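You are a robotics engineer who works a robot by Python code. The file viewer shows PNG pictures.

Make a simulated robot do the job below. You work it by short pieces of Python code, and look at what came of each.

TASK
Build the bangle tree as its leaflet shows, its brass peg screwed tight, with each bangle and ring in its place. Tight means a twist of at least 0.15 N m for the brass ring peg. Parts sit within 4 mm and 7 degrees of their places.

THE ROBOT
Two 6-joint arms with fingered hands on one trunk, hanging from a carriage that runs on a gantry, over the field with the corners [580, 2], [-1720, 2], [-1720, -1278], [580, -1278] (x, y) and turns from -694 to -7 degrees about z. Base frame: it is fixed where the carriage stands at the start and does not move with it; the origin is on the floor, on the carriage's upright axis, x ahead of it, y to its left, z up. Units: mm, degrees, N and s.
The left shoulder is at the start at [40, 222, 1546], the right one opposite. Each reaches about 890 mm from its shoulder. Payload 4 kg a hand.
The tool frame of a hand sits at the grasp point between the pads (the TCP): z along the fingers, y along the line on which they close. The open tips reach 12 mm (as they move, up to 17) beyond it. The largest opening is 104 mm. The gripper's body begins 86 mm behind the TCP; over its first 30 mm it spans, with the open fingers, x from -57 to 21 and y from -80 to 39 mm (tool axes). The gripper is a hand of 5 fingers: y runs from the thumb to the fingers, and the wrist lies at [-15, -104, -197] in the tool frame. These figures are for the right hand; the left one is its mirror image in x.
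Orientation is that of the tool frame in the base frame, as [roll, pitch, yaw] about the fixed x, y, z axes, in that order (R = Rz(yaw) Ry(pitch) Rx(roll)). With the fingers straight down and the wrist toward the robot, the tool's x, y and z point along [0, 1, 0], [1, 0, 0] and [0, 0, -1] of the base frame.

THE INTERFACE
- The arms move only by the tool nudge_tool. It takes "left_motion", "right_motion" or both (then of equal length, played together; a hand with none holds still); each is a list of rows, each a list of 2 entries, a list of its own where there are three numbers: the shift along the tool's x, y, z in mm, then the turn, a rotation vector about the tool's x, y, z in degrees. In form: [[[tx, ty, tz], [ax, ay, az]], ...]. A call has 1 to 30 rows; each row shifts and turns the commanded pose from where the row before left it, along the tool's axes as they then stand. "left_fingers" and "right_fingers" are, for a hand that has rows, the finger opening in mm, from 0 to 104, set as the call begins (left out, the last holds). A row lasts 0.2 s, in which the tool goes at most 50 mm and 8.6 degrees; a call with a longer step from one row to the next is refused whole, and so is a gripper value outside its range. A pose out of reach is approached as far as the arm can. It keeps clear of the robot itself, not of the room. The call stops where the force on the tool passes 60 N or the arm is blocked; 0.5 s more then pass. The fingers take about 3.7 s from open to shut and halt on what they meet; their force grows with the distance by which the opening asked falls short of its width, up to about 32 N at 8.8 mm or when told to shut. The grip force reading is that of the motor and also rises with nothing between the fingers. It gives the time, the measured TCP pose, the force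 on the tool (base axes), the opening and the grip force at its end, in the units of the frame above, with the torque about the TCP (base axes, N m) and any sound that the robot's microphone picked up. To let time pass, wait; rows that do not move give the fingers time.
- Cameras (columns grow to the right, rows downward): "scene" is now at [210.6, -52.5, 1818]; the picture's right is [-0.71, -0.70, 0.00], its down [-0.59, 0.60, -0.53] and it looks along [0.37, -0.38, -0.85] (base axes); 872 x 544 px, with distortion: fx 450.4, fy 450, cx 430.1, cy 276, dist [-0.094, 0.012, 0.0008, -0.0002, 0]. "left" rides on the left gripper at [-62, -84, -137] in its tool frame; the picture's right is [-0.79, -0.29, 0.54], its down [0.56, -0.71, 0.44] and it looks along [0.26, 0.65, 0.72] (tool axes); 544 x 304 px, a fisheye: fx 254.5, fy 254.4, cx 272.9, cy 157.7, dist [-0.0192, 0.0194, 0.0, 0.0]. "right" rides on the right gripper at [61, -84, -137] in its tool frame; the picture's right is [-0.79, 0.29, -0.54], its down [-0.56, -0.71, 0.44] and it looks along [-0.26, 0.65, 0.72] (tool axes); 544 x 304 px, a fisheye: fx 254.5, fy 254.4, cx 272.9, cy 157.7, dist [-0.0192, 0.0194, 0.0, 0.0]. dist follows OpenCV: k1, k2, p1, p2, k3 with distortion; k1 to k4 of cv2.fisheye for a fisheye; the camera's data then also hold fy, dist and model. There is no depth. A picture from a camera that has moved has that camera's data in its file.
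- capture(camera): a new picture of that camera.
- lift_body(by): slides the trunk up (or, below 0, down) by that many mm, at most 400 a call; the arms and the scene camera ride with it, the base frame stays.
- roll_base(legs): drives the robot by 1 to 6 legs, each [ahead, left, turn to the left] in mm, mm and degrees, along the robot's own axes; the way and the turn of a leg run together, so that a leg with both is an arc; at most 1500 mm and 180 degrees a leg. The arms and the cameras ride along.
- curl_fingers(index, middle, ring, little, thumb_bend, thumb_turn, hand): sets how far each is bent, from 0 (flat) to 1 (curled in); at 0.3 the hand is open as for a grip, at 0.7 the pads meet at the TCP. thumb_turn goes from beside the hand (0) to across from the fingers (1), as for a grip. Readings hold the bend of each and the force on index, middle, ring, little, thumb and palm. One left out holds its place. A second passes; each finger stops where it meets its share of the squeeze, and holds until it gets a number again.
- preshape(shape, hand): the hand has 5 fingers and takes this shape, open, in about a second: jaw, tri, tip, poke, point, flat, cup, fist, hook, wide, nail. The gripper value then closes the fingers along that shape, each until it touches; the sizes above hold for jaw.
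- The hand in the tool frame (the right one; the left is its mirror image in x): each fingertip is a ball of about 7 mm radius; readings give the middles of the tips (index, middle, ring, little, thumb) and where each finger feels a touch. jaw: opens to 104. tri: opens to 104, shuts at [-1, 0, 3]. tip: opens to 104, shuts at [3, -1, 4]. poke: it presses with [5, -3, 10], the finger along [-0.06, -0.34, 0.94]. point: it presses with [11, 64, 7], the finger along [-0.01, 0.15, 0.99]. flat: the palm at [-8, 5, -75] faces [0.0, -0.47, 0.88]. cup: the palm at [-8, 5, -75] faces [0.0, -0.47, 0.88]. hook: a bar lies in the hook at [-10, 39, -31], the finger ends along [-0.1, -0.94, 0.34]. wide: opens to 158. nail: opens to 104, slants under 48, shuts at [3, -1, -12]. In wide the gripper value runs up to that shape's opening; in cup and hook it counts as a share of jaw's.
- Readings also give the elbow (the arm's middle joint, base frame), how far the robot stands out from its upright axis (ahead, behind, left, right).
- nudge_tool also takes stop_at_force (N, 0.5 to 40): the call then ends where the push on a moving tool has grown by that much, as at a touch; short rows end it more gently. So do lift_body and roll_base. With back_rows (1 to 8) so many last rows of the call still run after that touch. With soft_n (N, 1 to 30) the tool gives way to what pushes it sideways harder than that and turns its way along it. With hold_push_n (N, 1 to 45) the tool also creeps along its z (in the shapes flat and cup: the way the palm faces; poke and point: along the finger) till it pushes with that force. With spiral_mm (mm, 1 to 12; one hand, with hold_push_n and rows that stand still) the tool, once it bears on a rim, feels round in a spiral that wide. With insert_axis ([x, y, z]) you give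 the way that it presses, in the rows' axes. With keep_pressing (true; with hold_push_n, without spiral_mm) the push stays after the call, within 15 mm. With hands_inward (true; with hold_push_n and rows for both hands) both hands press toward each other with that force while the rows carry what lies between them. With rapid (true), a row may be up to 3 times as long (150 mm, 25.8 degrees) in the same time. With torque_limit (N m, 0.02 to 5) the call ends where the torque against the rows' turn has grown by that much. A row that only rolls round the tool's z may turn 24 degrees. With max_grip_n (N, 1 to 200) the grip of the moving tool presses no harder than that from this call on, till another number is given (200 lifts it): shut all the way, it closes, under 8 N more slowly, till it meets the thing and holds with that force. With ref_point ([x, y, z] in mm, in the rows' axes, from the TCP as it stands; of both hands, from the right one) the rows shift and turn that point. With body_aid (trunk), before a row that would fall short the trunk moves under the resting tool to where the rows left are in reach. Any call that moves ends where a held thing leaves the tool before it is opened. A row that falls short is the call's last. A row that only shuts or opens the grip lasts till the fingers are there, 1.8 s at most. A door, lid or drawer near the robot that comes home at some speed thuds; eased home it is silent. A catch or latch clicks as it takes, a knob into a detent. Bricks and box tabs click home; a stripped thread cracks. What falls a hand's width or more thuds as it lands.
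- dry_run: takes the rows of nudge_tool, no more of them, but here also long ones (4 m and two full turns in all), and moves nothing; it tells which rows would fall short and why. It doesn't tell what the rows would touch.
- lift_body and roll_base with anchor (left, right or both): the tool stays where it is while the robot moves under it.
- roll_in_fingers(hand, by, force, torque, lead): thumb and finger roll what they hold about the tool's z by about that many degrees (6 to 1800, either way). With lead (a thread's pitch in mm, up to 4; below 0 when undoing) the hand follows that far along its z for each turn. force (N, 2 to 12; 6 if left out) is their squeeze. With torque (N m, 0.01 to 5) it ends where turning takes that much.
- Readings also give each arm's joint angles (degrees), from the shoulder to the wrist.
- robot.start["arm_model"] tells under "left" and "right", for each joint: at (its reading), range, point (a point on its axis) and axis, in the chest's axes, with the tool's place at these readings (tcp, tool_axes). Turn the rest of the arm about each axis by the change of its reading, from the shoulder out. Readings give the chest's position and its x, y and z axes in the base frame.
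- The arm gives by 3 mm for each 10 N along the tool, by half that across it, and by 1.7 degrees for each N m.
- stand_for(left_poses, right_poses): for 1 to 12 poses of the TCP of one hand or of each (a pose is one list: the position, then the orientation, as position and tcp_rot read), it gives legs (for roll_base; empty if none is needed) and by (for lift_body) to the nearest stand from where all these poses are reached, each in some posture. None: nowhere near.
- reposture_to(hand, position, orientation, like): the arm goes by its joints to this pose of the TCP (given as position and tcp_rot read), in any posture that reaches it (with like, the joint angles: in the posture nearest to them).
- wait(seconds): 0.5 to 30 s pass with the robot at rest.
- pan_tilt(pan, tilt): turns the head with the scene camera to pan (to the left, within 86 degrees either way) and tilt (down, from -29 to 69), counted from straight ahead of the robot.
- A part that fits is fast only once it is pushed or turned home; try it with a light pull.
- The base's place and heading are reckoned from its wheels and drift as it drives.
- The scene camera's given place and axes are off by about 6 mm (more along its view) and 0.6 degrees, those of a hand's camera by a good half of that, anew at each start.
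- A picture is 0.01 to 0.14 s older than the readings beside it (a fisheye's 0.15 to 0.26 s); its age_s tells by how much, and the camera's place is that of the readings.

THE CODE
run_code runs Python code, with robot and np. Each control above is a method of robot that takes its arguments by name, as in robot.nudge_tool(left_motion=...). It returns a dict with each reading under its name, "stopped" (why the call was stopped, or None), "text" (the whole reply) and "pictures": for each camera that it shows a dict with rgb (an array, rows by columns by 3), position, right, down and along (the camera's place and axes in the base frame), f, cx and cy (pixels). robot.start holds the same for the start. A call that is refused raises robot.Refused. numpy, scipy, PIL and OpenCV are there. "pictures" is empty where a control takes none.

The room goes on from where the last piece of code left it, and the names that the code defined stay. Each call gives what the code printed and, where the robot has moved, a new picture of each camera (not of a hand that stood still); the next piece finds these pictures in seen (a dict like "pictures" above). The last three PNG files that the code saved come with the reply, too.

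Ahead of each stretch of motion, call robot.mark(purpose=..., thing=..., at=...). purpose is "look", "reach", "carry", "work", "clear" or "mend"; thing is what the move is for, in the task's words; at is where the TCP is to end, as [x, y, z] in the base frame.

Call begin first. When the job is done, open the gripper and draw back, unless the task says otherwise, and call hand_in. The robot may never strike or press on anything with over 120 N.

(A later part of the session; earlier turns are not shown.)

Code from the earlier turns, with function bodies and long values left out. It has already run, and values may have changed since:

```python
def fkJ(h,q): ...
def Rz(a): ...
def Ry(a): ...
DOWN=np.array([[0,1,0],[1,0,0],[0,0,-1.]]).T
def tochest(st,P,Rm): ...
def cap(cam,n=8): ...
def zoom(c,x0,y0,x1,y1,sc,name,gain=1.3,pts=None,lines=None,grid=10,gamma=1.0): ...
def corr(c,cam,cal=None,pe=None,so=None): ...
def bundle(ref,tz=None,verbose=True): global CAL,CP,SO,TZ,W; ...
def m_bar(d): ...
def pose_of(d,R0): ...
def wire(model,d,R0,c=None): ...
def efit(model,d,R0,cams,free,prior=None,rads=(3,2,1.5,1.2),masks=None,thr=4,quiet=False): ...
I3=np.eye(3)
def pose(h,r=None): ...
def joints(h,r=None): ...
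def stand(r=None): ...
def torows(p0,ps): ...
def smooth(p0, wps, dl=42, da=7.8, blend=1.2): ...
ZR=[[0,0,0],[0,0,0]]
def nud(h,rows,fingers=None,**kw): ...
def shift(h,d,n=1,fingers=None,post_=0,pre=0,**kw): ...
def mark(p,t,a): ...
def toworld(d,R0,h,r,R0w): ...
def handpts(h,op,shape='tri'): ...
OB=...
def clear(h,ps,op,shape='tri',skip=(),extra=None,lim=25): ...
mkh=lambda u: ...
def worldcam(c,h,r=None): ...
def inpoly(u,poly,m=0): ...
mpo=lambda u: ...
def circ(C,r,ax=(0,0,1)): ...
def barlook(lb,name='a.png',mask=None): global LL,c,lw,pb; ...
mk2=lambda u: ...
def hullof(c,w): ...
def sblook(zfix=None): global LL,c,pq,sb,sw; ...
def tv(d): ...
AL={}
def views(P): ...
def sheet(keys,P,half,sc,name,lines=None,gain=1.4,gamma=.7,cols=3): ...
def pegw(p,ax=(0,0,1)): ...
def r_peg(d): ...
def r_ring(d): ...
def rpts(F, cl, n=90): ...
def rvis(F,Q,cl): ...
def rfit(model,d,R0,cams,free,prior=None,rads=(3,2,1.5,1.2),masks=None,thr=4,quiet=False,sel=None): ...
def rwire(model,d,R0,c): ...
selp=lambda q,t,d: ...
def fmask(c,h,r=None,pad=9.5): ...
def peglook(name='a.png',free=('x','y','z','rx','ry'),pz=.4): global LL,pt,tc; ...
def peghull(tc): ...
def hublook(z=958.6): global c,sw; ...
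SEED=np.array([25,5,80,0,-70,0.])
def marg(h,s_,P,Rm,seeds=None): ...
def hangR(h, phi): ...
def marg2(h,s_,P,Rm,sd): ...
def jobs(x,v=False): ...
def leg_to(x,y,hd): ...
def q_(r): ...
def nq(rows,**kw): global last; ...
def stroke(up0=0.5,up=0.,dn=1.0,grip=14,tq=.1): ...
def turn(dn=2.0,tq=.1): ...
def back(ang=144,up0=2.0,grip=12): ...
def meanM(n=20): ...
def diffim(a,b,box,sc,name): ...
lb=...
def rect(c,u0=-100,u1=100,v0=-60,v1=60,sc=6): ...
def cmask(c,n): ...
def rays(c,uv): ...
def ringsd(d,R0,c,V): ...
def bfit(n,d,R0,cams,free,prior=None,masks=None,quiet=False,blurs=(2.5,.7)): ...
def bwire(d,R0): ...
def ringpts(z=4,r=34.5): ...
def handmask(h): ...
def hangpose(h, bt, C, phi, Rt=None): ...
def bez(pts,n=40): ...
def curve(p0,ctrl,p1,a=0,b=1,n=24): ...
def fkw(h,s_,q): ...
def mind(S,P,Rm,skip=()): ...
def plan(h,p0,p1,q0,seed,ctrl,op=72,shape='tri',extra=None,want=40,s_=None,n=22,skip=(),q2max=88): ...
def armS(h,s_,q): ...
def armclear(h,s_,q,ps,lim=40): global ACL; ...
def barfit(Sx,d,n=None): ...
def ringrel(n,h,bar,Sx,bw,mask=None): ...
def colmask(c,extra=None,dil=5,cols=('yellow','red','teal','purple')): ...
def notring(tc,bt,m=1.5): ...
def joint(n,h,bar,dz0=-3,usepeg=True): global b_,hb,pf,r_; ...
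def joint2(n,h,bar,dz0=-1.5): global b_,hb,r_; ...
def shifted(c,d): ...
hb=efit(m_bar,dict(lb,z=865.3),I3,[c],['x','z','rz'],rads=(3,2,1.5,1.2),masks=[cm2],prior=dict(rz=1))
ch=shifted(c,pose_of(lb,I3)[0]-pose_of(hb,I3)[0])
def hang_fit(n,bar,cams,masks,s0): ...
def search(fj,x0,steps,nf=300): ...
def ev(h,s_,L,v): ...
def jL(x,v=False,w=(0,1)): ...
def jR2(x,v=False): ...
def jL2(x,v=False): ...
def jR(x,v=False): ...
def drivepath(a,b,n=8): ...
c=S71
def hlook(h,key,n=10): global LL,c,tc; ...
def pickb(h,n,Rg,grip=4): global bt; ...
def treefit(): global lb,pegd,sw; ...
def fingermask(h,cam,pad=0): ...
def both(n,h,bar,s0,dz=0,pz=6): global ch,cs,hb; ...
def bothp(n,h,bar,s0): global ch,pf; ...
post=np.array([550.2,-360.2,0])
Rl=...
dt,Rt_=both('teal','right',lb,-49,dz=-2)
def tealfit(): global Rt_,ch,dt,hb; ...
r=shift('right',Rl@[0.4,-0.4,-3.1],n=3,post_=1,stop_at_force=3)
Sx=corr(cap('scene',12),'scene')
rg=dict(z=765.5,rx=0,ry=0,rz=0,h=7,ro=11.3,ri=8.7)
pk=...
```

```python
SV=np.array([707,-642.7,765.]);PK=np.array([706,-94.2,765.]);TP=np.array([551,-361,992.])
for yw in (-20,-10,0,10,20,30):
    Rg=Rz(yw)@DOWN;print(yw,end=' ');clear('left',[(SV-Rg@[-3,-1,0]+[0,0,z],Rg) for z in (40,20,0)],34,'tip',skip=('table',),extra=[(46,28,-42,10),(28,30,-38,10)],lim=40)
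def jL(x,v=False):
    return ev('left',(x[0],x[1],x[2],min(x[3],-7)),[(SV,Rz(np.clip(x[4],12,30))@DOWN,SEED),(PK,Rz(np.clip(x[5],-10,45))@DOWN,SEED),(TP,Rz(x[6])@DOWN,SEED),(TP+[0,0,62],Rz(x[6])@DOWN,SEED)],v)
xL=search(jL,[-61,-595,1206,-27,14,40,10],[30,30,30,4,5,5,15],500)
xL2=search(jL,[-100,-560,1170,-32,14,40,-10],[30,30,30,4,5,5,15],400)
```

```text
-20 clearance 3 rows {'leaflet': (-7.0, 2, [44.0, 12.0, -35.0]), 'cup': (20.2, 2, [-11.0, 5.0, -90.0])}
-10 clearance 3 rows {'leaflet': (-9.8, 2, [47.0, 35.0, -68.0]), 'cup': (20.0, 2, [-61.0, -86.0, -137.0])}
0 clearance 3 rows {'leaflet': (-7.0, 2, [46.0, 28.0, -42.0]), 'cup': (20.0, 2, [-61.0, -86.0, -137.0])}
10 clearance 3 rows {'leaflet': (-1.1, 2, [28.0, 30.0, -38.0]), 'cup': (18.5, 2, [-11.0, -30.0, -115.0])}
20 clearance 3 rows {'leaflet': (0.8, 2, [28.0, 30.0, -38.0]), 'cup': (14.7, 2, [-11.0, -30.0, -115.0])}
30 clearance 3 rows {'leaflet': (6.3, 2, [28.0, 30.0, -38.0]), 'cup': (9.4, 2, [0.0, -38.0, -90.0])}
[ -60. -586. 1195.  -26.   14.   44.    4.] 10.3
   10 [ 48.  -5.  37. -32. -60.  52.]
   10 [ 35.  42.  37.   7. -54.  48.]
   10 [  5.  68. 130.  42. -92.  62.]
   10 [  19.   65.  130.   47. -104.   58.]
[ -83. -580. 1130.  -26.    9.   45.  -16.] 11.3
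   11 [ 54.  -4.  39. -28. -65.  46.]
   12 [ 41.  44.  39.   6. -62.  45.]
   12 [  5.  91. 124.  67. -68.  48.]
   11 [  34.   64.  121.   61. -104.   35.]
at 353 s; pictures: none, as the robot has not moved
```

```python
def sph(S,cam): return [circ(x[:3],x[3],(x[:3]-cam['position'])/np.linalg.norm(x[:3]-cam['position'])) for x in S]
def handW(h,op,shape,r=None):
    P,Rm=pose(h,r);S=handpts(h,op,shape);return np.c_[S[:,:3]@Rm.T+P,S[:,3]]
zoom(Sx,200,350,420,510,6,'a.png',gain=1.6,gamma=.7,lines=sph(handW('left',84,'tri'),Sx))
print(OB['leaflet'],{k:np.round(v) for k,v in W.items()})
C_,A_,h_=OB['leaflet'];lf=[np.array(C_)+A_@(h_*np.array(s_)) for s_ in ((-1,-1,-1),(-1,-1,1),(-1,1,1),(-1,1,-1),(-1,-1,-1))]
cupw=[circ((655,-727,762),42),circ((655,-727,862),42)]
sheet(['L60','L62','L56','S79','S70','L52'],(690,-680,810),85,3,'b.png',lines=cupw+[lf])
```

```text
((795, -388, 896), array([[ 0.86,  0.  ,  0.5 ],
       [ 0.  ,  1.  ,  0.  ],
       [-0.5 ,  0.  ,  0.86]]), (3, 211, 151)) {'Lhub': array([ 578., -156.,  783.]), 'Shub': array([586., -69., 783.]), 'bFL': array([ 609., -282.,  788.]), 'bFR': array([ 590., -450.,  788.]), 'bNL': array([ 511., -272.,  788.]), 'bNR': array([ 492., -439.,  788.]), 'bring': array([ 606., -881.,  772.]), 'cBL': array([ 716., -790.,  765.]), 'cBR': array([  713., -1213.,   765.]), 'cTL': array([ 867., -791., 1027.]), 'd1L': array([ 556., -731.,  861.]), 'd1R': array([ 556., -807.,  861.]), 'd2L': array([ 508., -730.,  860.]), 'd2R': array([ 508., -807.,  860.]), 'disc': array([ 565., -997.,  782.]), 'gBL': array([ 722., -431.,  775.]), 'gBR': array([ 722., -549.,  776.]), 'gTL': array([ 756., -431.,  834.]), 'gTR': array([ 757., -549.,  833.]), 'hFL': array([ 563., -354.,  788.]), 'hFR': array([ 563., -372.,  788.]), 'hNL': array([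 539., -350.,  789.]), 'hNR': array([ 537., -369.,  788.]), 'leafBL': array([ 719., -178.,  764.]), 'leafBR': array([ 716., -599.,  765.]), 'leafTL': array([ 869., -178., 1027.]), 'leafTR': array([ 867., -600., 1027.]), 'pButtL': array([ 476., -229.,  784.]), 'pButtR': array([ 476., -246.,  786.]), 'pStepL': array([ 575., -229.,  786.]), 'pStepR': array([ 575., -246.,  786.]), 'pTipR': array([ 687., -242.,  780.]), 'pegtip': array([ 656., -292.,  813.]), 'pink': array([708., -94., 765.]), 'purple': array([ 655., -509.,  766.]), 'red': array([ 618., -618.,  766.]), 'silver': array([ 708., -644.,  765.]), 'stud': array([ 696., -237.,  776.]), 'tFL': array([914., -21., 761.]), 'tNL': array([461., -20., 762.]), 'tNR': array([  455., -1316.,   762.]), 'teal': array([ 519., -508.,  767.]), 'x56': array([ 766., -288.,  848.]), 'yellow': array([ 513., -650.,  766.])}
at 353 s; pictures: a.png, b.png
```

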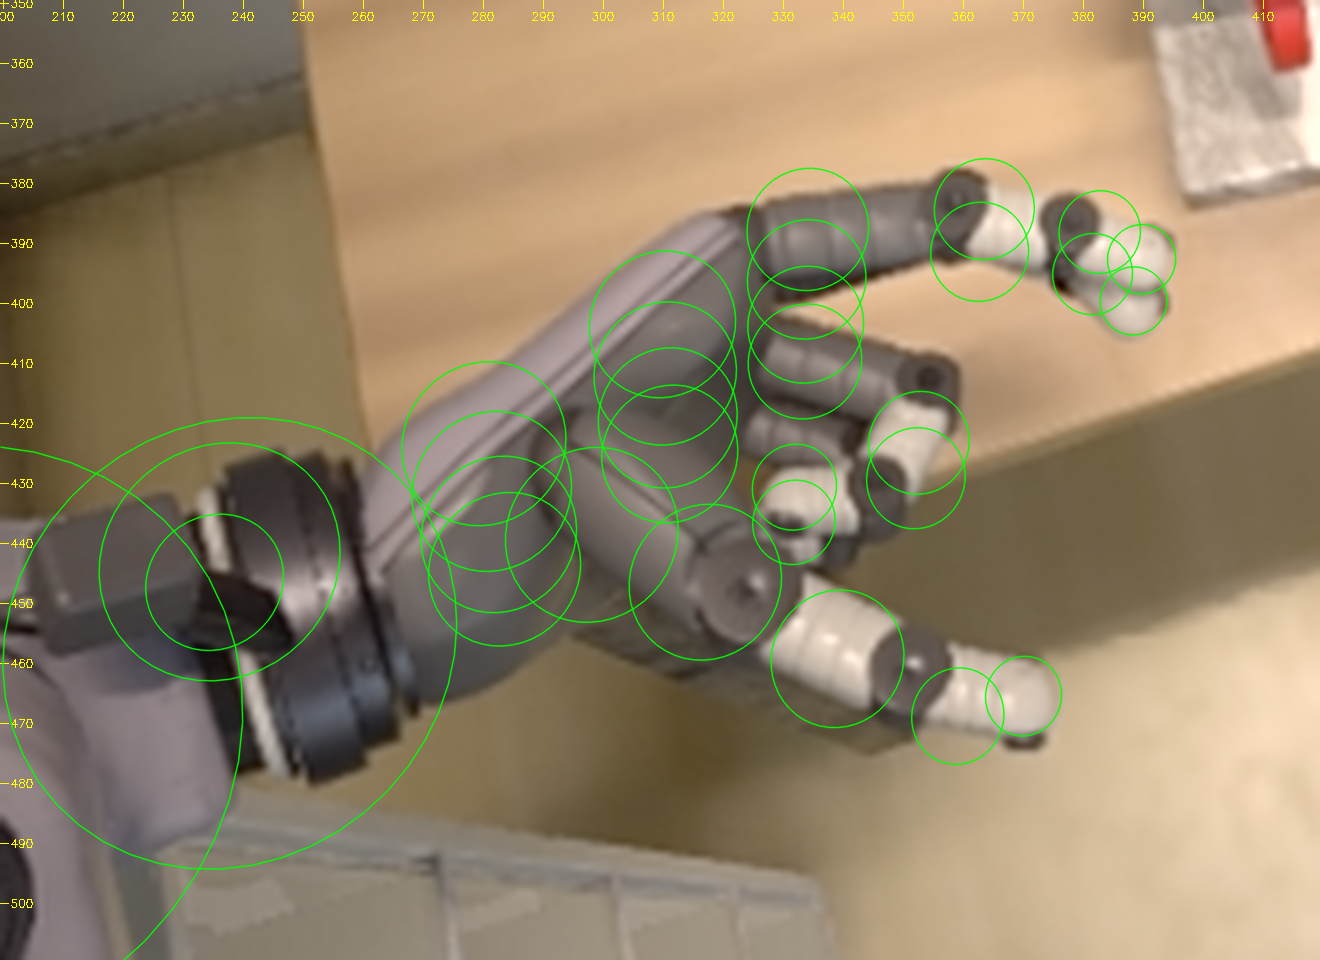

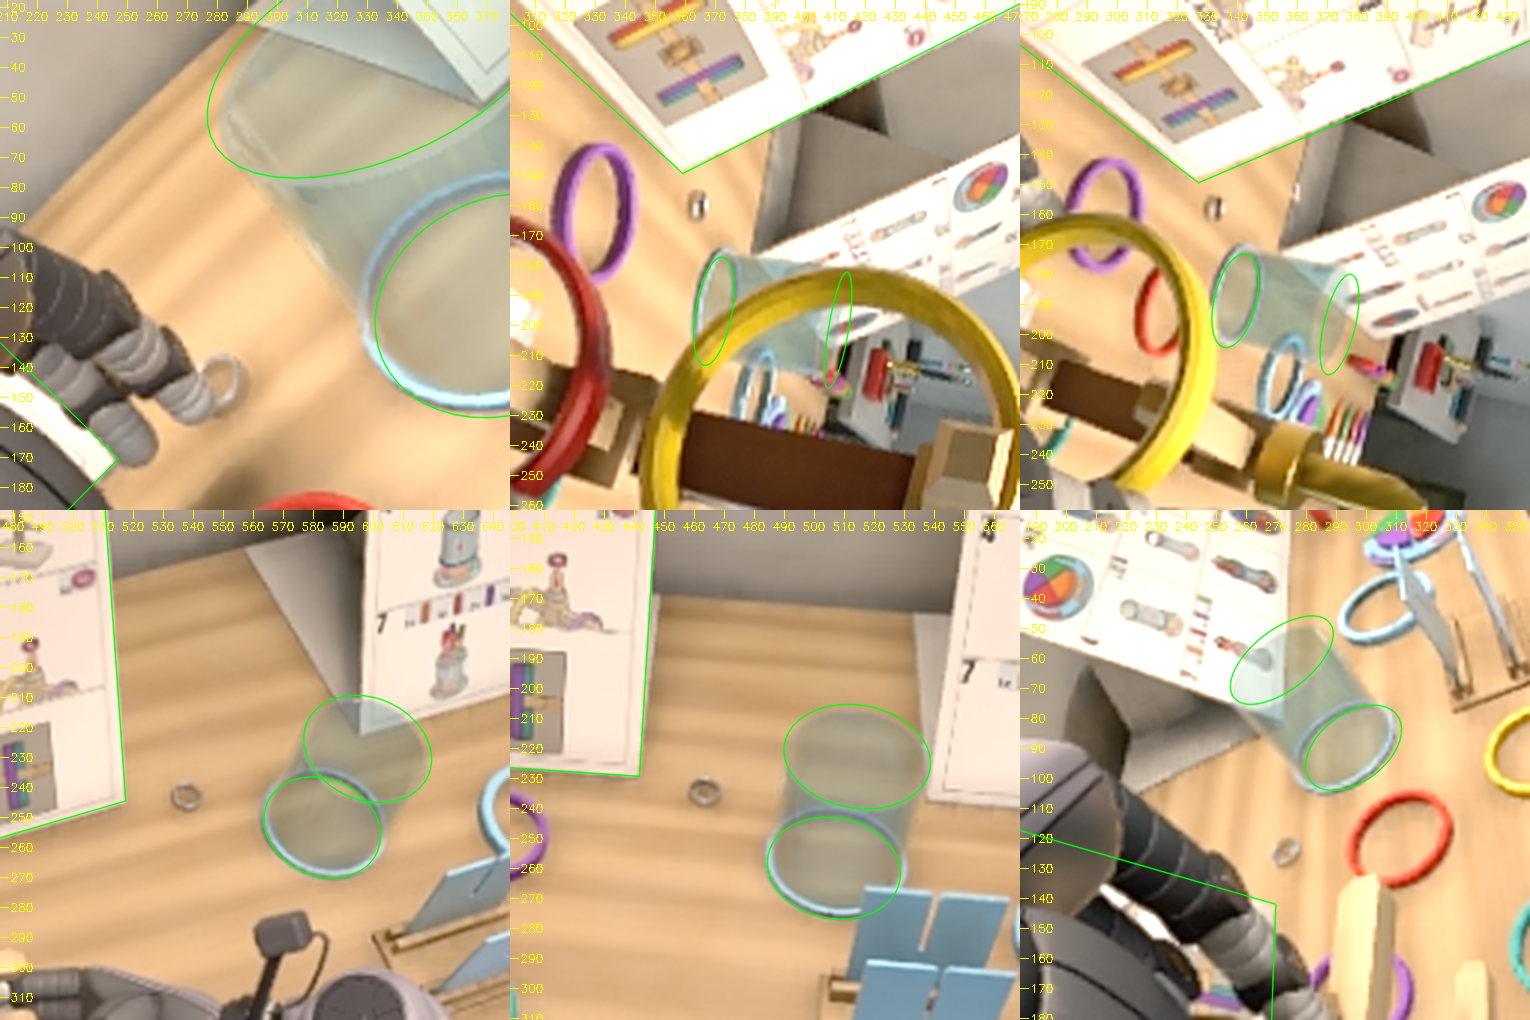

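```python
def gap(h,P,Rm,op=34):
    S=np.r_[handpts(h,op,'tip'),np.array([(45,20,-43,9),(28,26,-34,9.5),(10,26,-28,9.5),(-11,36,-76,12),(10,38,-76,12),(30,36,-76,12)])*[1 if h=='left' else -1,1,1,1]];Q=S[:,:3]@Rm.T+P
    C,A,hf=OB['leaflet'];d=np.abs((Q-C)@A)-hf;dl=(np.linalg.norm(np.maximum(d,0),axis=1)+np.minimum(d.max(1),0)-S[:,3]).min()
    d=np.c_[np.hypot(Q[:,0]-658,Q[:,1]+727)-41,Q[:,2]-860];dc=(np.linalg.norm(np.maximum(d,0),axis=1)+np.minimum(d.max(1),0)-S[:,3]).min();return round(dl),round(dc)
for h in ('left','right'):
    for roll in (-10,0,10):
        print(h,roll,{yw:gap(h,SV-Rz(yw)@DOWN@Ry(roll)@[-3 if h=='left' else 3,-1,0],Rz(yw)@DOWN@Ry(roll)) for yw in range(-120,91,15)})
```

```text
left -10 {-120: (-35, 4), -105: (-18, 7), -90: (-1, 15), -75: (-8, 25), -60: (1, 34), -45: (-11, 42), -30: (-3, 49), -15: (-13, 47), 0: (-8, 34), 15: (-3, 30), 30: (7, 21), 45: (1, 13), 60: (-1, 5), 75: (3, 0), 90: (4, -2)}
left 0 {-120: (-7, 4), -105: (3, 5), -90: (7, 9), -75: (12, 15), -60: (8, 24), -45: (4, 32), -30: (-2, 34), -15: (-8, 31), 0: (-3, 22), 15: (1, 21), 30: (8, 12), 45: (5, 6), 60: (-1, 3), 75: (1, 3), 90: (4, 8)}
left 10 {-120: (2, 4), -105: (7, 3), -90: (8, 2), -75: (13, 5), -60: (17, 12), -45: (13, 17), -30: (4, 18), -15: (1, 14), 0: (2, 9), 15: (7, 7), 30: (10, 2), 45: (9, 1), 60: (1, 4), 75: (-2, 10), 90: (3, 16)}
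right -10 {-120: (-8, 4), -105: (-9, 4), -90: (-20, -4), -75: (1, -8), -60: (23, -5), -45: (30, 3), -30: (30, 7), -15: (21, 12), 0: (13, 16), 15: (8, 15), 30: (4, 16), 45: (-3, 10), 60: (1, 4), 75: (3, 1), 90: (2, 2)}
right 0 {-120: (-21, 4), -105: (-11, 4), -90: (6, -6), -75: (17, -16), -60: (25, -17), -45: (32, -8), -30: (39, -8), -15: (33, -2), 0: (24, 4), 15: (17, 4), 30: (9, 8), 45: (1, 3), 60: (-1, 3), 75: (3, 6), 90: (-5, 12)}
right 10 {-120: (-2, 4), -105: (7, 2), -90: (11, -6), -75: (18, -20), -60: (26, -27), -45: (33, -21), -30: (39, -23), -15: (40, -13), 0: (34, -6), 15: (25, -6), 30: (14, -2), 45: (5, 0), 60: (-1, 5), 75: (2, 13), 90: (-5, 21)}
at 353 s; pictures: none, as the robot has not moved
```

```python
import inspect
print(pose('right'), pose('left'), stand())
```

```text
(array([ 548.2, -416.1,  852.6]), array([[ 0.7 ,  0.71,  0.07],
       [-0.04, -0.07,  1.  ],
       [ 0.71, -0.71, -0.02]])) (array([ 404.6, -228.2,  994. ]), array([[-0.24,  0.83, -0.5 ],
       [ 0.25, -0.45, -0.86],
       [-0.94, -0.33, -0.1 ]])) (74.1, -211.2, 1319.4, np.float64(-6.747659775471676))
at 353 s; pictures: none, as the robot has not moved
```

```python
Sn=corr(cap('scene',6),'scene')
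from PIL import Image
Image.fromarray(np.clip(Sn['rgb'],0,255).astype('uint8')).resize((1744,1088),Image.LANCZOS).save('s.png')
```

```text
at 353 s; pictures: s.png
```

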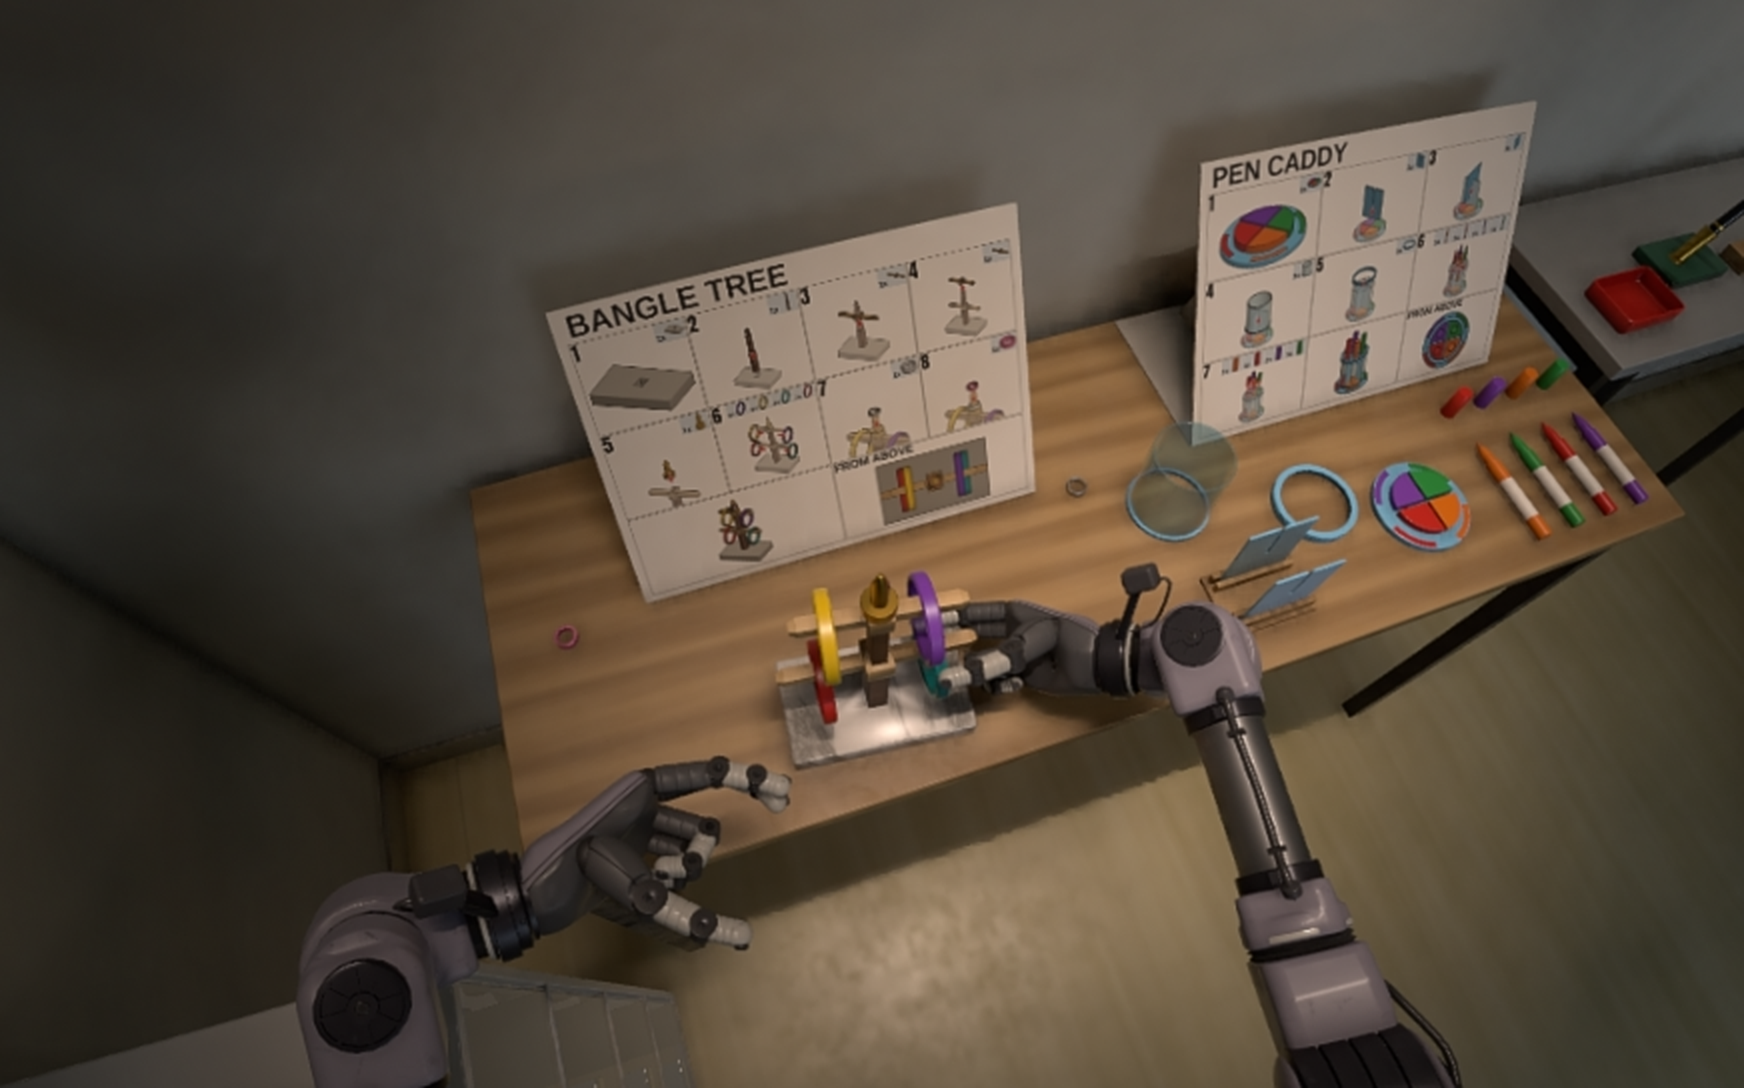

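```python
def armd(h,s_,q):
    S=armS(h,s_,q);m=(1e9,'')
    for n,(C,B,hf) in OB.items():
        d=np.abs((S[:,:3]-C)@B)-hf;d=(np.linalg.norm(np.maximum(d,0),axis=1)-S[:,3]).min()
        if d<m[0]:m=(round(float(d)),n)
    return m
for yw in (-90,-80,-70,-65,-60,-50,-40,25,30,35,40,50,60):
    print(yw,[gap('left',SV+[0,0,1],Rz(yw)@DOWN@Ry(r)) for r in (-10,-5,0,5,10,15)])
def jA(x,v=False):
    return ev('left',(x[0],x[1],x[2],min(x[3],-7)),[(SV,Rz(-62)@DOWN@Ry(4),SEED),(SV+[0,0,200],Rz(-62)@DOWN@Ry(4),SEED),(TP,Rz(x[4])@DOWN@Ry(4),SEED),(TP+[0,0,62],Rz(x[4])@DOWN@Ry(4),SEED)],v)
def jB(x,v=False):
    return ev('left',(x[0],x[1],x[2],min(x[3],-7)),[(SV,Rz(-62)@DOWN@Ry(4),SEED),(PK,Rz(np.clip(x[5],-10,45))@DOWN,SEED),(TP,Rz(x[4])@DOWN@Ry(4),SEED),(TP+[0,0,62],Rz(x[4])@DOWN@Ry(4),SEED)],v)
xa=search(jA,[0,-600,1230,-40,-40],[60,60,40,15,20])
xb=search(jB,[0,-600,1230,-35,-10,40],[60,60,40,15,20,10])
xb2=search(jB,[100,-400,1230,-45,-10,40],[60,60,40,15,20,10])
```

```text
-90 [(-2, 13), (4, 11), (8, 8), (9, 5), (9, 1), (10, -1)]
-80 [(-7, 19), (4, 16), (12, 11), (13, 6), (13, 2), (14, -3)]
-70 [(0, 26), (10, 21), (15, 16), (18, 10), (18, 4), (19, -1)]
-65 [(4, 29), (10, 24), (12, 18), (16, 12), (21, 6), (21, 0)]
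-60 [(2, 31), (6, 27), (9, 21), (14, 15), (20, 9), (23, 3)]
-50 [(-6, 37), (1, 33), (7, 27), (13, 21), (18, 15), (20, 8)]
-40 [(-5, 41), (2, 38), (7, 30), (9, 22), (12, 15), (15, 7)]
25 [(4, 21), (5, 18), (7, 12), (8, 6), (10, 0), (12, -5)]
30 [(7, 18), (8, 15), (9, 9), (10, 4), (11, -1), (12, -5)]
35 [(9, 15), (11, 12), (11, 7), (12, 2), (13, -2), (13, -5)]
40 [(7, 12), (9, 10), (11, 5), (13, 1), (14, -2), (15, -3)]
50 [(2, 8), (3, 5), (5, 2), (7, 1), (9, 0), (11, 0)]
60 [(0, 3), (0, 2), (1, 2), (2, 2), (3, 4), (5, 6)]
[   1. -688. 1221.  -12.  -50.] 18.8
   19 [ 44.  -0.  51.  27. -69. -55.]
   19 [ 52.  -0.  74.  25. -96. -42.]
   22 [ -2.  86. 118.  89. -53. -12.]
   22 [  8.  87. 118.  94. -62. -11.]
[ -68. -572. 1133.  -25.  -33.   51.] 13.8
   14 [ 56.   4.  43.  24. -69. -44.]
   16 [ 36.  43.  47.   7. -65.  48.]
   16 [ 13.  81. 124.  70. -74.  26.]
   15 [  35.   65.  121.   68. -100.   20.]
[  83. -386. 1400.  -46.   24.    4.] 6.1
   7 [ 34.   1.  32.  16. -30. -29.]
   6 [-30.  40.  69.  -4. -21.  79.]
   9 [-13.  -6. 127. -41. -98.  54.]
   6 [  -6.   -6.  134.  -44. -109.   45.]
at 353 s; pictures: none, as the robot has not moved
```

```python
am=robot.start['arm_model']['left']
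print([ (j['range']) for j in (am['joints'] if 'joints' in am else am.values()) if isinstance(j,dict) and 'range' in j])
RS=Rz(-62)@DOWN@Ry(4)
def show(s_,L):
    for nm,P,Rm in L:
        m,q=marg2('left',s_,np.array(P,float),Rm,SEED);A=Rz(s_[3]);p=fkJ('left',q)[3]@A.T+s_[:3]
        print(nm,round(m),q.round(),armd('left',s_,q),p[[0,2,3,4]].round().tolist())
for s_ in [(-68,-572,1133,-25),(-60,-586,1195,-26),(1,-688,1221,-12),(-20,-600,1260,-26),(0,-600,1320,-26)]:
    print(s_);show(s_,[('sv',SV,RS),('sv+',SV+[0,0,150],RS),('tp',TP,Rz(-33)@DOWN@Ry(4)),('tp+',TP+[0,0,62],Rz(-33)@DOWN@Ry(4)),('tp0',TP,Rz(0)@DOWN@Ry(4)),('tp0+',TP+[0,0,62],Rz(0)@DOWN@Ry(4)),('pk',PK,Rz(45)@DOWN)])
```

```text
[]
(-68, -572, 1133, -25)
sv 14 [ 56.   4.  44.  24. -69. -44.] (87, 'leaflet') [[33.0, -451.0, 1133.0], [346.0, -489.0, 964.0], [442.0, -526.0, 951.0], [659.0, -550.0, 963.0]]
sv+ 22 [ 63.   5.  57.  23. -88. -36.] (92, 'sbar') [[33.0, -451.0, 1133.0], [364.0, -496.0, 1005.0], [458.0, -532.0, 1027.0], [659.0, -550.0, 1113.0]]
tp 8 [ 11.  84. 125.  71. -71.  27.] (130, 'peg') [[33.0, -451.0, 1133.0], [241.0, -93.0, 1101.0], [314.0, -161.0, 1123.0], [465.0, -306.0, 1191.0]]
tp+ 17 [ 33.  67. 122.  70. -98.  21.] (158, 'shelf') [[33.0, -451.0, 1133.0], [286.0, -142.0, 1037.0], [347.0, -197.0, 1100.0], [464.0, -303.0, 1252.0]]
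tp0 -27 [  31.   42.  125.   28. -115.   35.] (113, 'yellow') [[33.0, -451.0, 1133.0], [302.0, -244.0, 930.0], [359.0, -293.0, 1001.0], [446.0, -360.0, 1190.0]]
tp0+ -104 [  45.   38.  122.   26. -115.   28.] (84, 'yellow') [[33.0, -451.0, 1133.0], [346.0, -286.0, 962.0], [389.0, -325.0, 1048.0], [441.0, -360.0, 1258.0]]
pk 17 [ 36.  44.  48.   8. -66.  48.] (44, 'lbar') [[33.0, -451.0, 1133.0], [316.0, -244.0, 948.0], [415.0, -222.0, 926.0], [622.0, -158.0, 962.0]]
(-60, -586, 1195, -26)
sv 13 [ 51.   6.  41.  27. -63. -47.] (88, 'leaflet') [[43.0, -467.0, 1195.0], [348.0, -493.0, 1005.0], [442.0, -528.0, 979.0], [659.0, -550.0, 963.0]]
sv+ 25 [ 55.   7.  62.  25. -85. -37.] (97, 'sbar') [[43.0, -467.0, 1195.0], [358.0, -494.0, 1022.0], [454.0, -530.0, 1039.0], [659.0, -550.0, 1113.0]]
tp -76 [ -3.  91. 128.  71. -57.  30.] (138, 'peg') [[43.0, -467.0, 1195.0], [252.0, -107.0, 1201.0], [322.0, -183.0, 1196.0], [468.0, -346.0, 1204.0]]
tp+ -63 [ 10.  83. 127.  73. -72.  27.] (172, 'peg') [[43.0, -467.0, 1195.0], [257.0, -113.0, 1157.0], [327.0, -186.0, 1178.0], [469.0, -340.0, 1241.0]]
tp0 10 [  7.  64. 130.  39. -96.  54.] (132, 'peg') [[43.0, -467.0, 1195.0], [253.0, -146.0, 1049.0], [321.0, -219.0, 1079.0], [447.0, -360.0, 1190.0]]
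tp0+ 8 [  20.   62.  129.   45. -107.   50.] (172, 'peg') [[43.0, -467.0, 1195.0], [283.0, -167.0, 1054.0], [343.0, -235.0, 1105.0], [447.0, -360.0, 1252.0]]
pk 10 [ 34.  43.  37.   7. -54.  49.] (39, 'sbar') [[43.0, -467.0, 1195.0], [327.0, -267.0, 1003.0], [418.0, -239.0, 964.0], [622.0, -158.0, 962.0]]
(1, -688, 1221, -12)
sv 18 [ 44.  -1.  50.  26. -69. -55.] (90, 'leaflet') [[72.0, -547.0, 1221.0], [342.0, -537.0, 996.0], [440.0, -559.0, 974.0], [659.0, -550.0, 963.0]]
sv+ 18 [ 48.  -1.  71.  24. -90. -44.] (120, 'sbar') [[72.0, -547.0, 1221.0], [356.0, -541.0, 1014.0], [455.0, -563.0, 1035.0], [659.0, -550.0, 1113.0]]
tp 11 [  3.  73. 123.  68. -66.  10.] (128, 'peg') [[72.0, -547.0, 1221.0], [190.0, -163.0, 1123.0], [280.0, -211.0, 1137.0], [468.0, -310.0, 1190.0]]
tp+ 10 [  6.  86. 124.  78. -62.  14.] (186, 'peg') [[72.0, -547.0, 1221.0], [189.0, -149.0, 1203.0], [279.0, -199.0, 1214.0], [467.0, -305.0, 1253.0]]
tp0 12 [ 12.  49. 128.  34. -97.  34.] (132, 'peg') [[72.0, -547.0, 1221.0], [214.0, -239.0, 1007.0], [296.0, -284.0, 1050.0], [447.0, -360.0, 1190.0]]
tp0+ 9 [  22.   51.  129.   41. -106.   35.] (172, 'peg') [[72.0, -547.0, 1221.0], [248.0, -238.0, 1032.0], [320.0, -284.0, 1090.0], [447.0, -360.0, 1252.0]]
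pk -199 [ 61.  34.   2.  -7. -31.  36.] (15, 'sbar') [[72.0, -547.0, 1221.0], [385.0, -345.0, 1109.0], [455.0, -302.0, 1046.0], [616.0, -164.0, 992.0]]
(-20, -600, 1260, -26)
sv 17 [ 40.   6.  49.  28. -60. -48.] (87, 'sbar') [[83.0, -481.0, 1260.0], [350.0, -490.0, 1019.0], [443.0, -525.0, 989.0], [659.0, -550.0, 963.0]]
sv+ 32 [ 42.   8.  73.  26. -83. -36.] (94, 'purple') [[83.0, -481.0, 1260.0], [358.0, -486.0, 1026.0], [453.0, -524.0, 1042.0], [659.0, -550.0, 1113.0]]
tp -100 [-13.  84. 133.  63. -58.  34.] (125, 'peg') [[83.0, -481.0, 1260.0], [283.0, -119.0, 1220.0], [346.0, -199.0, 1203.0], [477.0, -374.0, 1196.0]]
tp+ -114 [-16. 109. 133.  71. -40.  40.] (177, 'peg') [[83.0, -481.0, 1260.0], [310.0, -150.0, 1357.0], [367.0, -226.0, 1317.0], [486.0, -398.0, 1251.0]]
tp0 -62 [-17.  81. 136.  40. -76.  73.] (136, 'peg') [[83.0, -481.0, 1260.0], [274.0, -117.0, 1200.0], [332.0, -201.0, 1181.0], [448.0, -387.0, 1193.0]]
tp0+ -81 [ -7.  88. 140.  55. -81.  74.] (194, 'peg') [[83.0, -481.0, 1260.0], [290.0, -121.0, 1245.0], [343.0, -209.0, 1237.0], [448.0, -401.0, 1257.0]]
pk 11 [ 24.  42.  38.   9. -47.  53.] (39, 'sbar') [[83.0, -481.0, 1260.0], [334.0, -268.0, 1040.0], [419.0, -238.0, 990.0], [622.0, -158.0, 962.0]]
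(0, -600, 1320, -26)
sv 12 [ 40.   5.  40.  31. -51. -53.] (89, 'leaflet') [[103.0, -481.0, 1320.0], [365.0, -495.0, 1076.0], [451.0, -527.0, 1028.0], [659.0, -550.0, 963.0]]
sv+ 32 [ 36.   6.  73.  25. -77. -38.] (104, 'purple') [[103.0, -481.0, 1320.0], [352.0, -481.0, 1060.0], [447.0, -520.0, 1064.0], [659.0, -550.0, 1113.0]]
tp -126 [-28.  85. 133.  51. -44.  36.] (125, 'peg') [[103.0, -481.0, 1320.0], [295.0, -114.0, 1278.0], [350.0, -192.0, 1238.0], [474.0, -368.0, 1194.0]]
tp+ -115 [-14.  84. 137.  62. -61.  37.] (186, 'peg') [[103.0, -481.0, 1320.0], [303.0, -119.0, 1279.0], [360.0, -203.0, 1262.0], [480.0, -386.0, 1258.0]]
tp0 -43 [-23.  66. 134.  24. -76.  67.] (134, 'peg') [[103.0, -481.0, 1320.0], [249.0, -122.0, 1182.0], [313.0, -201.0, 1163.0], [448.0, -372.0, 1192.0]]
tp0+ -88 [-21.  86. 141.  42. -74.  78.] (191, 'peg') [[103.0, -481.0, 1320.0], [301.0, -117.0, 1285.0], [350.0, -205.0, 1259.0], [448.0, -401.0, 1254.0]]
pk -2 [ 32.  38.  17.   3. -32.  53.] (27, 'sbar') [[103.0, -481.0, 1320.0], [378.0, -302.0, 1104.0], [444.0, -263.0, 1035.0], [622.0, -158.0, 962.0]]
at 353 s; pictures: none, as the robot has not moved
```

```python
RS=Rz(-69)@DOWN
def marg3(h,s_,P,Rm,sd):
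    m,q=marg2(h,s_,np.array(P,float),Rm,sd);d=armd(h,s_,q)
    return min(m,d[0]/3,(95-q[1])),q,d
def jC(x,v=False):
    s_=(x[0],x[1],x[2],min(x[3],-7));o=[]
    for P,Rm in [(SV,RS),(SV+[0,0,150],RS),(PK,Rz(np.clip(x[5],-10,50))@DOWN),(TP,Rz(x[4])@DOWN),(TP+[0,0,50],Rz(x[4])@DOWN)]:
        m,q,d=marg3('left',s_,P,Rm,SEED);o.append(m)
        if v:print('  ',round(m),q.round(),d)
    return -min(o)
for x0 in ([-68,-572,1133,-25,-33,45],[-60,-586,1200,-26,-10,45],[-40,-600,1260,-20,0,45]):
    search(jC,x0,[30,30,40,8,15,10],350)
for yw in (-20,0,20,30,40,50,60):print(yw,gap('left',PK,Rz(yw)@DOWN))
```

```text
[ -70. -575. 1140.  -24.  -24.   43.] 11.9
   12 [ 53.   5.  49.  30. -77. -48.] (75, 'sbar')
   14 [ 70.   6.  43.  29. -87. -45.] (93, 'purple')
   15 [ 38.  42.  44.   7. -63.  44.] (46, 'lbar')
   16 [ 17.  71. 124.  64. -84.  32.] (130, 'peg')
   16 [ 31.  63. 122.  64. -99.  29.] (155, 'shelf')
[ -44. -613. 1169.  -22.    1.   53.] 10.0
   10 [ 57.   6.  37.  33. -71. -56.] (66, 'leaflet')
   22 [ 60.   6.  57.  31. -92. -44.] (88, 'sbar')
   10 [ 40.  40.  37.   3. -58.  49.] (30, 'sbar')
   10 [ 10.  68. 130.  47. -93.  55.] (132, 'peg')
   10 [  23.   62.  129.   50. -105.   51.] (167, 'peg')
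[  -9. -596. 1257.  -19.   -3.   44.] 5.7
   7 [ 48.   0.  38.  30. -64. -58.] (79, 'sbar')
   21 [ 50.   0.  60.  28. -85. -46.] (99, 'purple')
   9 [ 33.  35.  36.   1. -48.  49.] (36, 'sbar')
   8 [  4.  44. 132.  28. -96.  41.] (132, 'peg')
   6 [  11.   50.  134.   36. -101.   45.] (171, 'peg')
-20 (50, 548)
0 (60, 514)
20 (72, 487)
30 (68, 478)
40 (63, 472)
50 (58, 470)
60 (48, 465)
at 353 s; pictures: none, as the robot has not moved
```

```python
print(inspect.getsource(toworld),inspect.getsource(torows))
s1=stand();s2=(-66,-577,1145,-24)
pl=tochest(s1,*pose('left'));pl2=(Rz(s2[3])@pl[0]+s2[:3],Rz(s2[3])@pl[1]);print(pl2[0])
w=plan('left',pl2,(SV+[-25,5,130],RS),joints('left'),[55,5,60,28,-85,-45],[(400,-660,930),(560,-640,950)],op=60,shape='nail',s_=s2)
RT=Rz(-24)@DOWN;RPK=Rz(43)@DOWN
seq=w[2::3]+[w[-1],(SV,RS),(SV+[-20,0,130],RS),(np.array([640,-560,1040]),Rz(-58)@DOWN),(np.array([590,-450,1050]),Rz(-40)@DOWN),(TP+[0,0,55],RT),(TP,RT),(TP+[0,0,65],RT),(np.array([600,-230,1050]),Rz(5)@DOWN),(np.array([670,-120,950]),Rz(30)@DOWN),(PK+[0,0,60],RPK),(PK,RPK)]
print(robot.dry_run(left_motion=torows(pl2,seq))['text'])
sm=smooth(w[-1],seq[8:],20,4);armclear('left',s2,np.array([55,5,60,28,-85,-45.]),sm,60);clear('left',sm,30,'nail',lim=40)
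```

```text
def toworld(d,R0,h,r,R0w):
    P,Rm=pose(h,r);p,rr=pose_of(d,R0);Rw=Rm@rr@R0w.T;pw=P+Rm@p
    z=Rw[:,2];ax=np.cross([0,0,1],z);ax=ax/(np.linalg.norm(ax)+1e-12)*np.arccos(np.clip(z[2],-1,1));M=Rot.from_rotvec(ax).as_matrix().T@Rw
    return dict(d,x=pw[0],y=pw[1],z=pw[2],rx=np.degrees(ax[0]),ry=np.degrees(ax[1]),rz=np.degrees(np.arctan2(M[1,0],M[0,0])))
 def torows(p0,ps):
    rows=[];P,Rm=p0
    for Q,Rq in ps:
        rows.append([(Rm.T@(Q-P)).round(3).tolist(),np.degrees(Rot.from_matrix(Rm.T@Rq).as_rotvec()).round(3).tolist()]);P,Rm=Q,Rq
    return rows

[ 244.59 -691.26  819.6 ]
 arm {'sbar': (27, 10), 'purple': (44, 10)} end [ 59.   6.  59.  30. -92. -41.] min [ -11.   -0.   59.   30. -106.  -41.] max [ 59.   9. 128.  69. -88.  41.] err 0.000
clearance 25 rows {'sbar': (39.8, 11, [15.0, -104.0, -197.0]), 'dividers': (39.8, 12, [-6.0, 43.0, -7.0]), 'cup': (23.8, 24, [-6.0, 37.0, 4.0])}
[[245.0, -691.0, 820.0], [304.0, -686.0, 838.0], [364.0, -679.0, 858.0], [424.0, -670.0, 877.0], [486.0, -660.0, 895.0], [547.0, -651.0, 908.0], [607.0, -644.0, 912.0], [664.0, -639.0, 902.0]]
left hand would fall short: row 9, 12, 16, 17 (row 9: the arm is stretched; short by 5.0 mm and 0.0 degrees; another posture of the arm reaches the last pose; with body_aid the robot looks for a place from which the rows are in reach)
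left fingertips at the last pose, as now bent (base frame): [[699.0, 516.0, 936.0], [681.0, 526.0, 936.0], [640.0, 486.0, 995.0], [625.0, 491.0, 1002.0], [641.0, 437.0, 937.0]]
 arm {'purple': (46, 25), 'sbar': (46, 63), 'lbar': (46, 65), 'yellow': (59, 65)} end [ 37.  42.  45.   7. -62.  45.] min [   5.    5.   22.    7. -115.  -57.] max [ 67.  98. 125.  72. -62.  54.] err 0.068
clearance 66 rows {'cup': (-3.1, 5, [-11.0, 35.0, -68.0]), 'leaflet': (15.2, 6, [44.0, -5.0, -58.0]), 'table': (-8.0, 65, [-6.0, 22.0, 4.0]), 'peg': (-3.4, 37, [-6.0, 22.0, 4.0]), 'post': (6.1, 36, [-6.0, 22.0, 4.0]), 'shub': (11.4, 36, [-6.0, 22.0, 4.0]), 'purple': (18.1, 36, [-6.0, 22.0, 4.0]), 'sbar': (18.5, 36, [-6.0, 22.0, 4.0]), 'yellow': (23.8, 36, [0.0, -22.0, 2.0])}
at 353 s; pictures: scene
```

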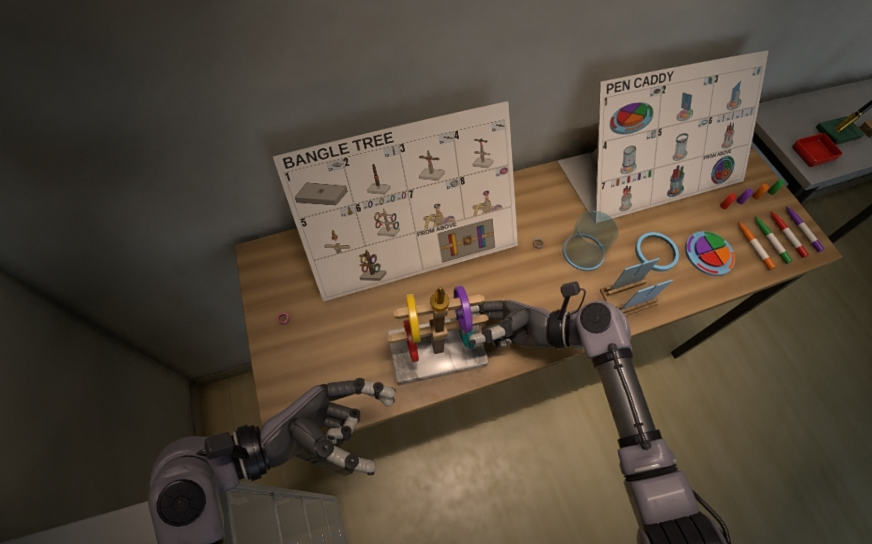

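```python
SV=np.array([707,-642.7,754.]);PK=np.array([706,-94.2,754.]);TP=np.array([551,-361,985.])
def evl(s_,L,v):
    o=[]
    for P,Rm in L:
        m,q,d=marg3('left',s_,P,Rm,SEED);o.append(m)
        if v:print('  ',round(m),q.round(),d)
    return -min(o)
def jS(x,v=False):
    return evl((x[0],x[1],x[2],min(x[3],-7)),[(SV,RS),(SV+[-20,0,150],RS),(np.array([640,-560,1040]),Rz(-69*.7+.3*x[4])@DOWN),(TP,Rz(x[4])@DOWN),(TP+[0,0,55],Rz(x[4])@DOWN)],v)
def jP(x,v=False):
    yp=np.clip(x[5],-10,50)
    return evl((x[0],x[1],x[2],min(x[3],-7)),[(PK,Rz(yp)@DOWN),(PK+[-20,0,150],Rz(yp)@DOWN),(np.array([640,-200,1040]),Rz(yp*.6+.4*x[4])@DOWN),(TP,Rz(x[4])@DOWN),(TP+[0,0,55],Rz(x[4])@DOWN)],v)
for x0 in ([1,-688,1221,-12,-50],[-60,-720,1220,-30,-30],[-20,-800,1300,-25,0]):search(jS,x0,[40,40,40,8,15],300)
for x0 in ([79,-522,1384,-8,0,30],[-60,-400,1250,-15,0,20],[-60,-500,1200,-25,-20,40]):search(jP,x0,[40,40,40,8,15,10],300)
```

```text
[  43. -595. 1347.  -30. -146.] 15.3
   15 [ 32.   9.  46.  40. -55. -59.] (61, 'leaflet')
   24 [ 23.  11.  86.  34. -80. -38.] (73, 'purple')
   15 [  22.   34.  108.   68. -100.  -38.] (56, 'peg')
   15 [  -3.   68.  105.  104. -100.  -99.] (124, 'peg')
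   15 [ -4.  80. 108. 116. -95. -97.] (170, 'peg')
[ -72. -652. 1170.  -20.  -42.] 1.6
   2 [ 49.   7.  51.  33. -76. -54.] (74, 'purple')
   19 [ 61.   8.  52.  33. -90. -48.] (109, 'sbar')
   4 [  60.   18.   82.   42. -111.  -28.] (84, 'purple')
   17 [ 12.  78. 111.  84. -69.  -2.] (125, 'peg')
   22 [ 25.  73. 110.  83. -82.  -1.] (174, 'peg')
[ -29. -745. 1187.  -14.   17.] 4.1
   4 [ 59.   9.  27.  39. -71. -70.] (65, 'leaflet')
   18 [ 52.  11.  67.  39. -97. -49.] (112, 'sbar')
   4 [  50.   22.   97.   41. -111.  -14.] (88, 'purple')
   8 [  1.  78. 122.  48. -80.  64.] (124, 'peg')
   12 [  8.  83. 122.  55. -84.  63.] (168, 'peg')
[  30. -447. 1368.  -30.   17.   54.] 12.0
   13 [ 13.  27.  45. -12. -50.  82.] (39, 'lbar')
   27 [ -4.  42.  88.   6. -79.  84.] (81, 'sbar')
   12 [  -3.   46.  120.   10. -103.   78.] (133, 'peg')
   14 [ -1.  -3. 123. -29. -93.  37.] (125, 'peg')
   12 [   5.   -3.  128.  -30. -103.   31.] (165, 'peg')
[  -5. -372. 1350.  -32.  -75.   40.] 16.0
   16 [ 16.  25.  48. -13. -51.  75.] (48, 'lbar')
   30 [  4.  37.  88.   2. -80.  73.] (90, 'sbar')
   19 [ -6.  58. 121.  30. -78.  53.] (182, 'peg')
   21 [  7.  29. 119.  50. -88. -23.] (127, 'peg')
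   16 [ 11.  33. 124.  56. -93. -16.] (157, 'shelf')
[  -9. -544. 1236.  -17.  -50.   49.] 13.7
   14 [ 32.  28.  44.  -7. -57.  58.] (41, 'lbar')
   28 [ 27.  38.  76.   4. -85.  54.] (84, 'sbar')
   18 [ 24.  50. 109.  34. -97.  35.] (156, 'shelf')
   15 [ 15.  44. 125.  60. -91.  -2.] (125, 'peg')
   14 [ 23.  47. 126.  65. -96.   3.] (153, 'shelf')
at 353 s; pictures: none, as the robot has not moved
```

```python
import itertools,time
t0=time.time();res_=[]
for s_ in itertools.product((-30,10,50,90,130),(-620,-570,-520,-470),(1250,1320,1390),(-15,-25,-35)):
    a=marg3('left',s_,SV,RS,[40,8,50,35,-60,-55])[0]
    if a<8:continue
    b=max((marg3('left',s_,PK,Rz(y)@DOWN,[20,35,45,0,-50,60])[0],y) for y in (20,35,50))
    t=max((min(marg3('left',s_,TP+[0,0,z],Rz(y)@DOWN,[0,70,115,60-y*.3,-90,y*.8+30])[0] for z in (0,55)),y) for y in (-150,-130,-110,-90,-60,-30,0,30))
    res_.append((round(min(a,b[0],t[0])),round(min(a,t[0])),s_,round(a),(round(b[0]),b[1]),(round(t[0]),t[1])))
for r_ in sorted(res_,reverse=True)[:10]:print(r_)
print()
for r_ in sorted(res_,key=lambda r:-r[1])[:8]:print(r_)
print(time.time()-t0)
```

```text
(17, 17, (10, -570, 1250, -25), 17, (24, 20), (21, -110))
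(15, 15, (50, -570, 1320, -25), 15, (19, 20), (15, -130))
(14, 14, (50, -520, 1250, -25), 14, (24, 20), (18, -110))
(13, 13, (130, -570, 1320, -25), 16, (18, 35), (13, -150))
(13, 13, (50, -620, 1250, -15), 13, (22, 20), (23, -90))
(12, 12, (50, -570, 1250, -25), 18, (24, 20), (12, -130))
(11, 11, (90, -520, 1320, -25), 11, (25, 20), (16, -130))
(11, 11, (90, -620, 1320, -15), 11, (19, 20), (21, -110))
(11, 11, (90, -620, 1320, -25), 19, (17, 35), (11, -150))
(11, 11, (50, -520, 1390, -35), 11, (14, 35), (15, -150))

(17, 17, (10, -570, 1250, -25), 17, (24, 20), (21, -110))
(15, 15, (50, -570, 1320, -25), 15, (19, 20), (15, -130))
(14, 14, (50, -520, 1250, -25), 14, (24, 20), (18, -110))
(13, 13, (50, -620, 1250, -15), 13, (22, 20), (23, -90))
(13, 13, (130, -570, 1320, -25), 16, (18, 35), (13, -150))
(12, 12, (50, -570, 1250, -25), 18, (24, 20), (12, -130))
(11, 11, (50, -620, 1320, -25), 20, (15, 20), (11, -130))
(11, 11, (50, -520, 1390, -35), 11, (14, 35), (15, -150))
4.371873617172241
at 353 s; pictures: none, as the robot has not moved
```

```python
for s2 in [(10,-570,1250,-25),(25,-585,1275,-22)]:
    print(s2)
    print('sv',marg3('left',s2,SV,RS,[40,8,50,35,-60,-55]))
    for y in (0,10,20,30,40):
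        m,q,d=marg3('left',s2,PK,Rz(y)@DOWN,[20,35,45,0,-50,60]);print('pk',y,round(m),q.round(),d)
    for y in (-130,-110,-100,-90,-80,-70):
        for z in (0,55):
            m,q,d=marg3('left',s2,TP+[0,0,z],Rz(y)@DOWN,[0,70,115,60-y*.3,-90,y*.8+30]);print('tp',y,z,round(m),q.round(),d)
```

```text
(10, -570, 1250, -25)
sv (np.float64(16.508224794210097), array([ 41.89,   3.41,  47.51,  31.25, -64.96, -52.94]), (57, 'sbar'))
pk 0 23 [  7.  51.  58.  53. -40.  -0.] (111, 'lbar')
pk 10 24 [  6.  49.  60.  40. -41.  18.] (89, 'lbar')
pk 20 24 [  6.  47.  61.  28. -44.  34.] (72, 'lbar')
pk 30 19 [  8.  45.  60.  19. -48.  47.] (58, 'lbar')
pk 40 16 [ 11.  43.  59.  12. -53.  57.] (47, 'lbar')
tp -130 0 2 [  21.   57.  104.  103. -113.  -73.] (125, 'peg')
tp -130 55 -11 [  28.   59.  105.  109. -115.  -68.] (161, 'peg')
tp -110 0 25 [ 10.  70. 109. 108. -89. -62.] (126, 'peg')
tp -110 55 21 [ 16.  74. 110. 113. -92. -58.] (172, 'peg')
tp -100 0 13 [  0.  82. 113. 113. -72. -57.] (126, 'peg')
tp -100 55 6 [  4.  89. 113. 120. -72. -55.] (173, 'peg')
tp -90 0 8 [ -5.  87. 118. 105. -56. -42.] (123, 'peg')
tp -90 55 -51 [-10. 106. 117. 124. -47. -51.] (160, 'peg')
tp -80 0 -29 [ -1.  74. 122.  86. -64. -23.] (103, 'peg')
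tp -80 55 -47 [-21. 124. 120. 127. -22. -36.] (156, 'peg')
tp -70 0 -55 [-14.  97. 126.  96. -39. -13.] (114, 'peg')
tp -70 55 -59 [ -3.  98. 127. 101. -48. -11.] (172, 'peg')
(25, -585, 1275, -22)
sv (np.float64(14.031467393055769), array([ 41.81,   1.14,  43.39,  31.2 , -62.01, -56.77]), (61, 'leaflet'))
pk 0 18 [ 14.  46.  51.  52. -39. -10.] (113, 'sbar')
pk 10 20 [ 12.  45.  54.  39. -39.  10.] (92, 'lbar')
pk 20 21 [ 12.  43.  55.  27. -41.  27.] (73, 'lbar')
pk 30 20 [ 13.  41.  54.  17. -44.  41.] (59, 'lbar')
pk 40 16 [ 15.  39.  52.   9. -49.  53.] (48, 'lbar')
tp -130 0 -5 [  20.   52.  104.   99. -115.  -76.] (123, 'peg')
tp -130 55 -21 [  26.   55.  105.  106. -115.  -70.] (158, 'peg')
tp -110 0 22 [ 11.  63. 109. 102. -93. -63.] (125, 'peg')
tp -110 55 20 [ 16.  68. 111. 109. -95. -59.] (172, 'peg')
tp -100 0 24 [  4.  71. 113. 104. -79. -56.] (126, 'peg')
tp -100 55 17 [  8.  78. 114. 112. -80. -53.] (173, 'peg')
tp -90 0 12 [ -7.  83. 116. 109. -61. -50.] (128, 'peg')
tp -90 55 3 [ -3.  92. 117. 116. -60. -49.] (172, 'peg')
tp -80 0 -46 [-26. 111. 116. 141. -30. -66.] (114, 'peg')
tp -80 55 -38 [ -2.  84. 123.  98. -59. -29.] (159, 'peg')
tp -70 0 -21 [  0.  64. 125.  79. -70. -17.] (106, 'peg')
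tp -70 55 -37 [  5.  71. 127.  84. -69. -11.] (158, 'peg')
at 353 s; pictures: none, as the robot has not moved
```

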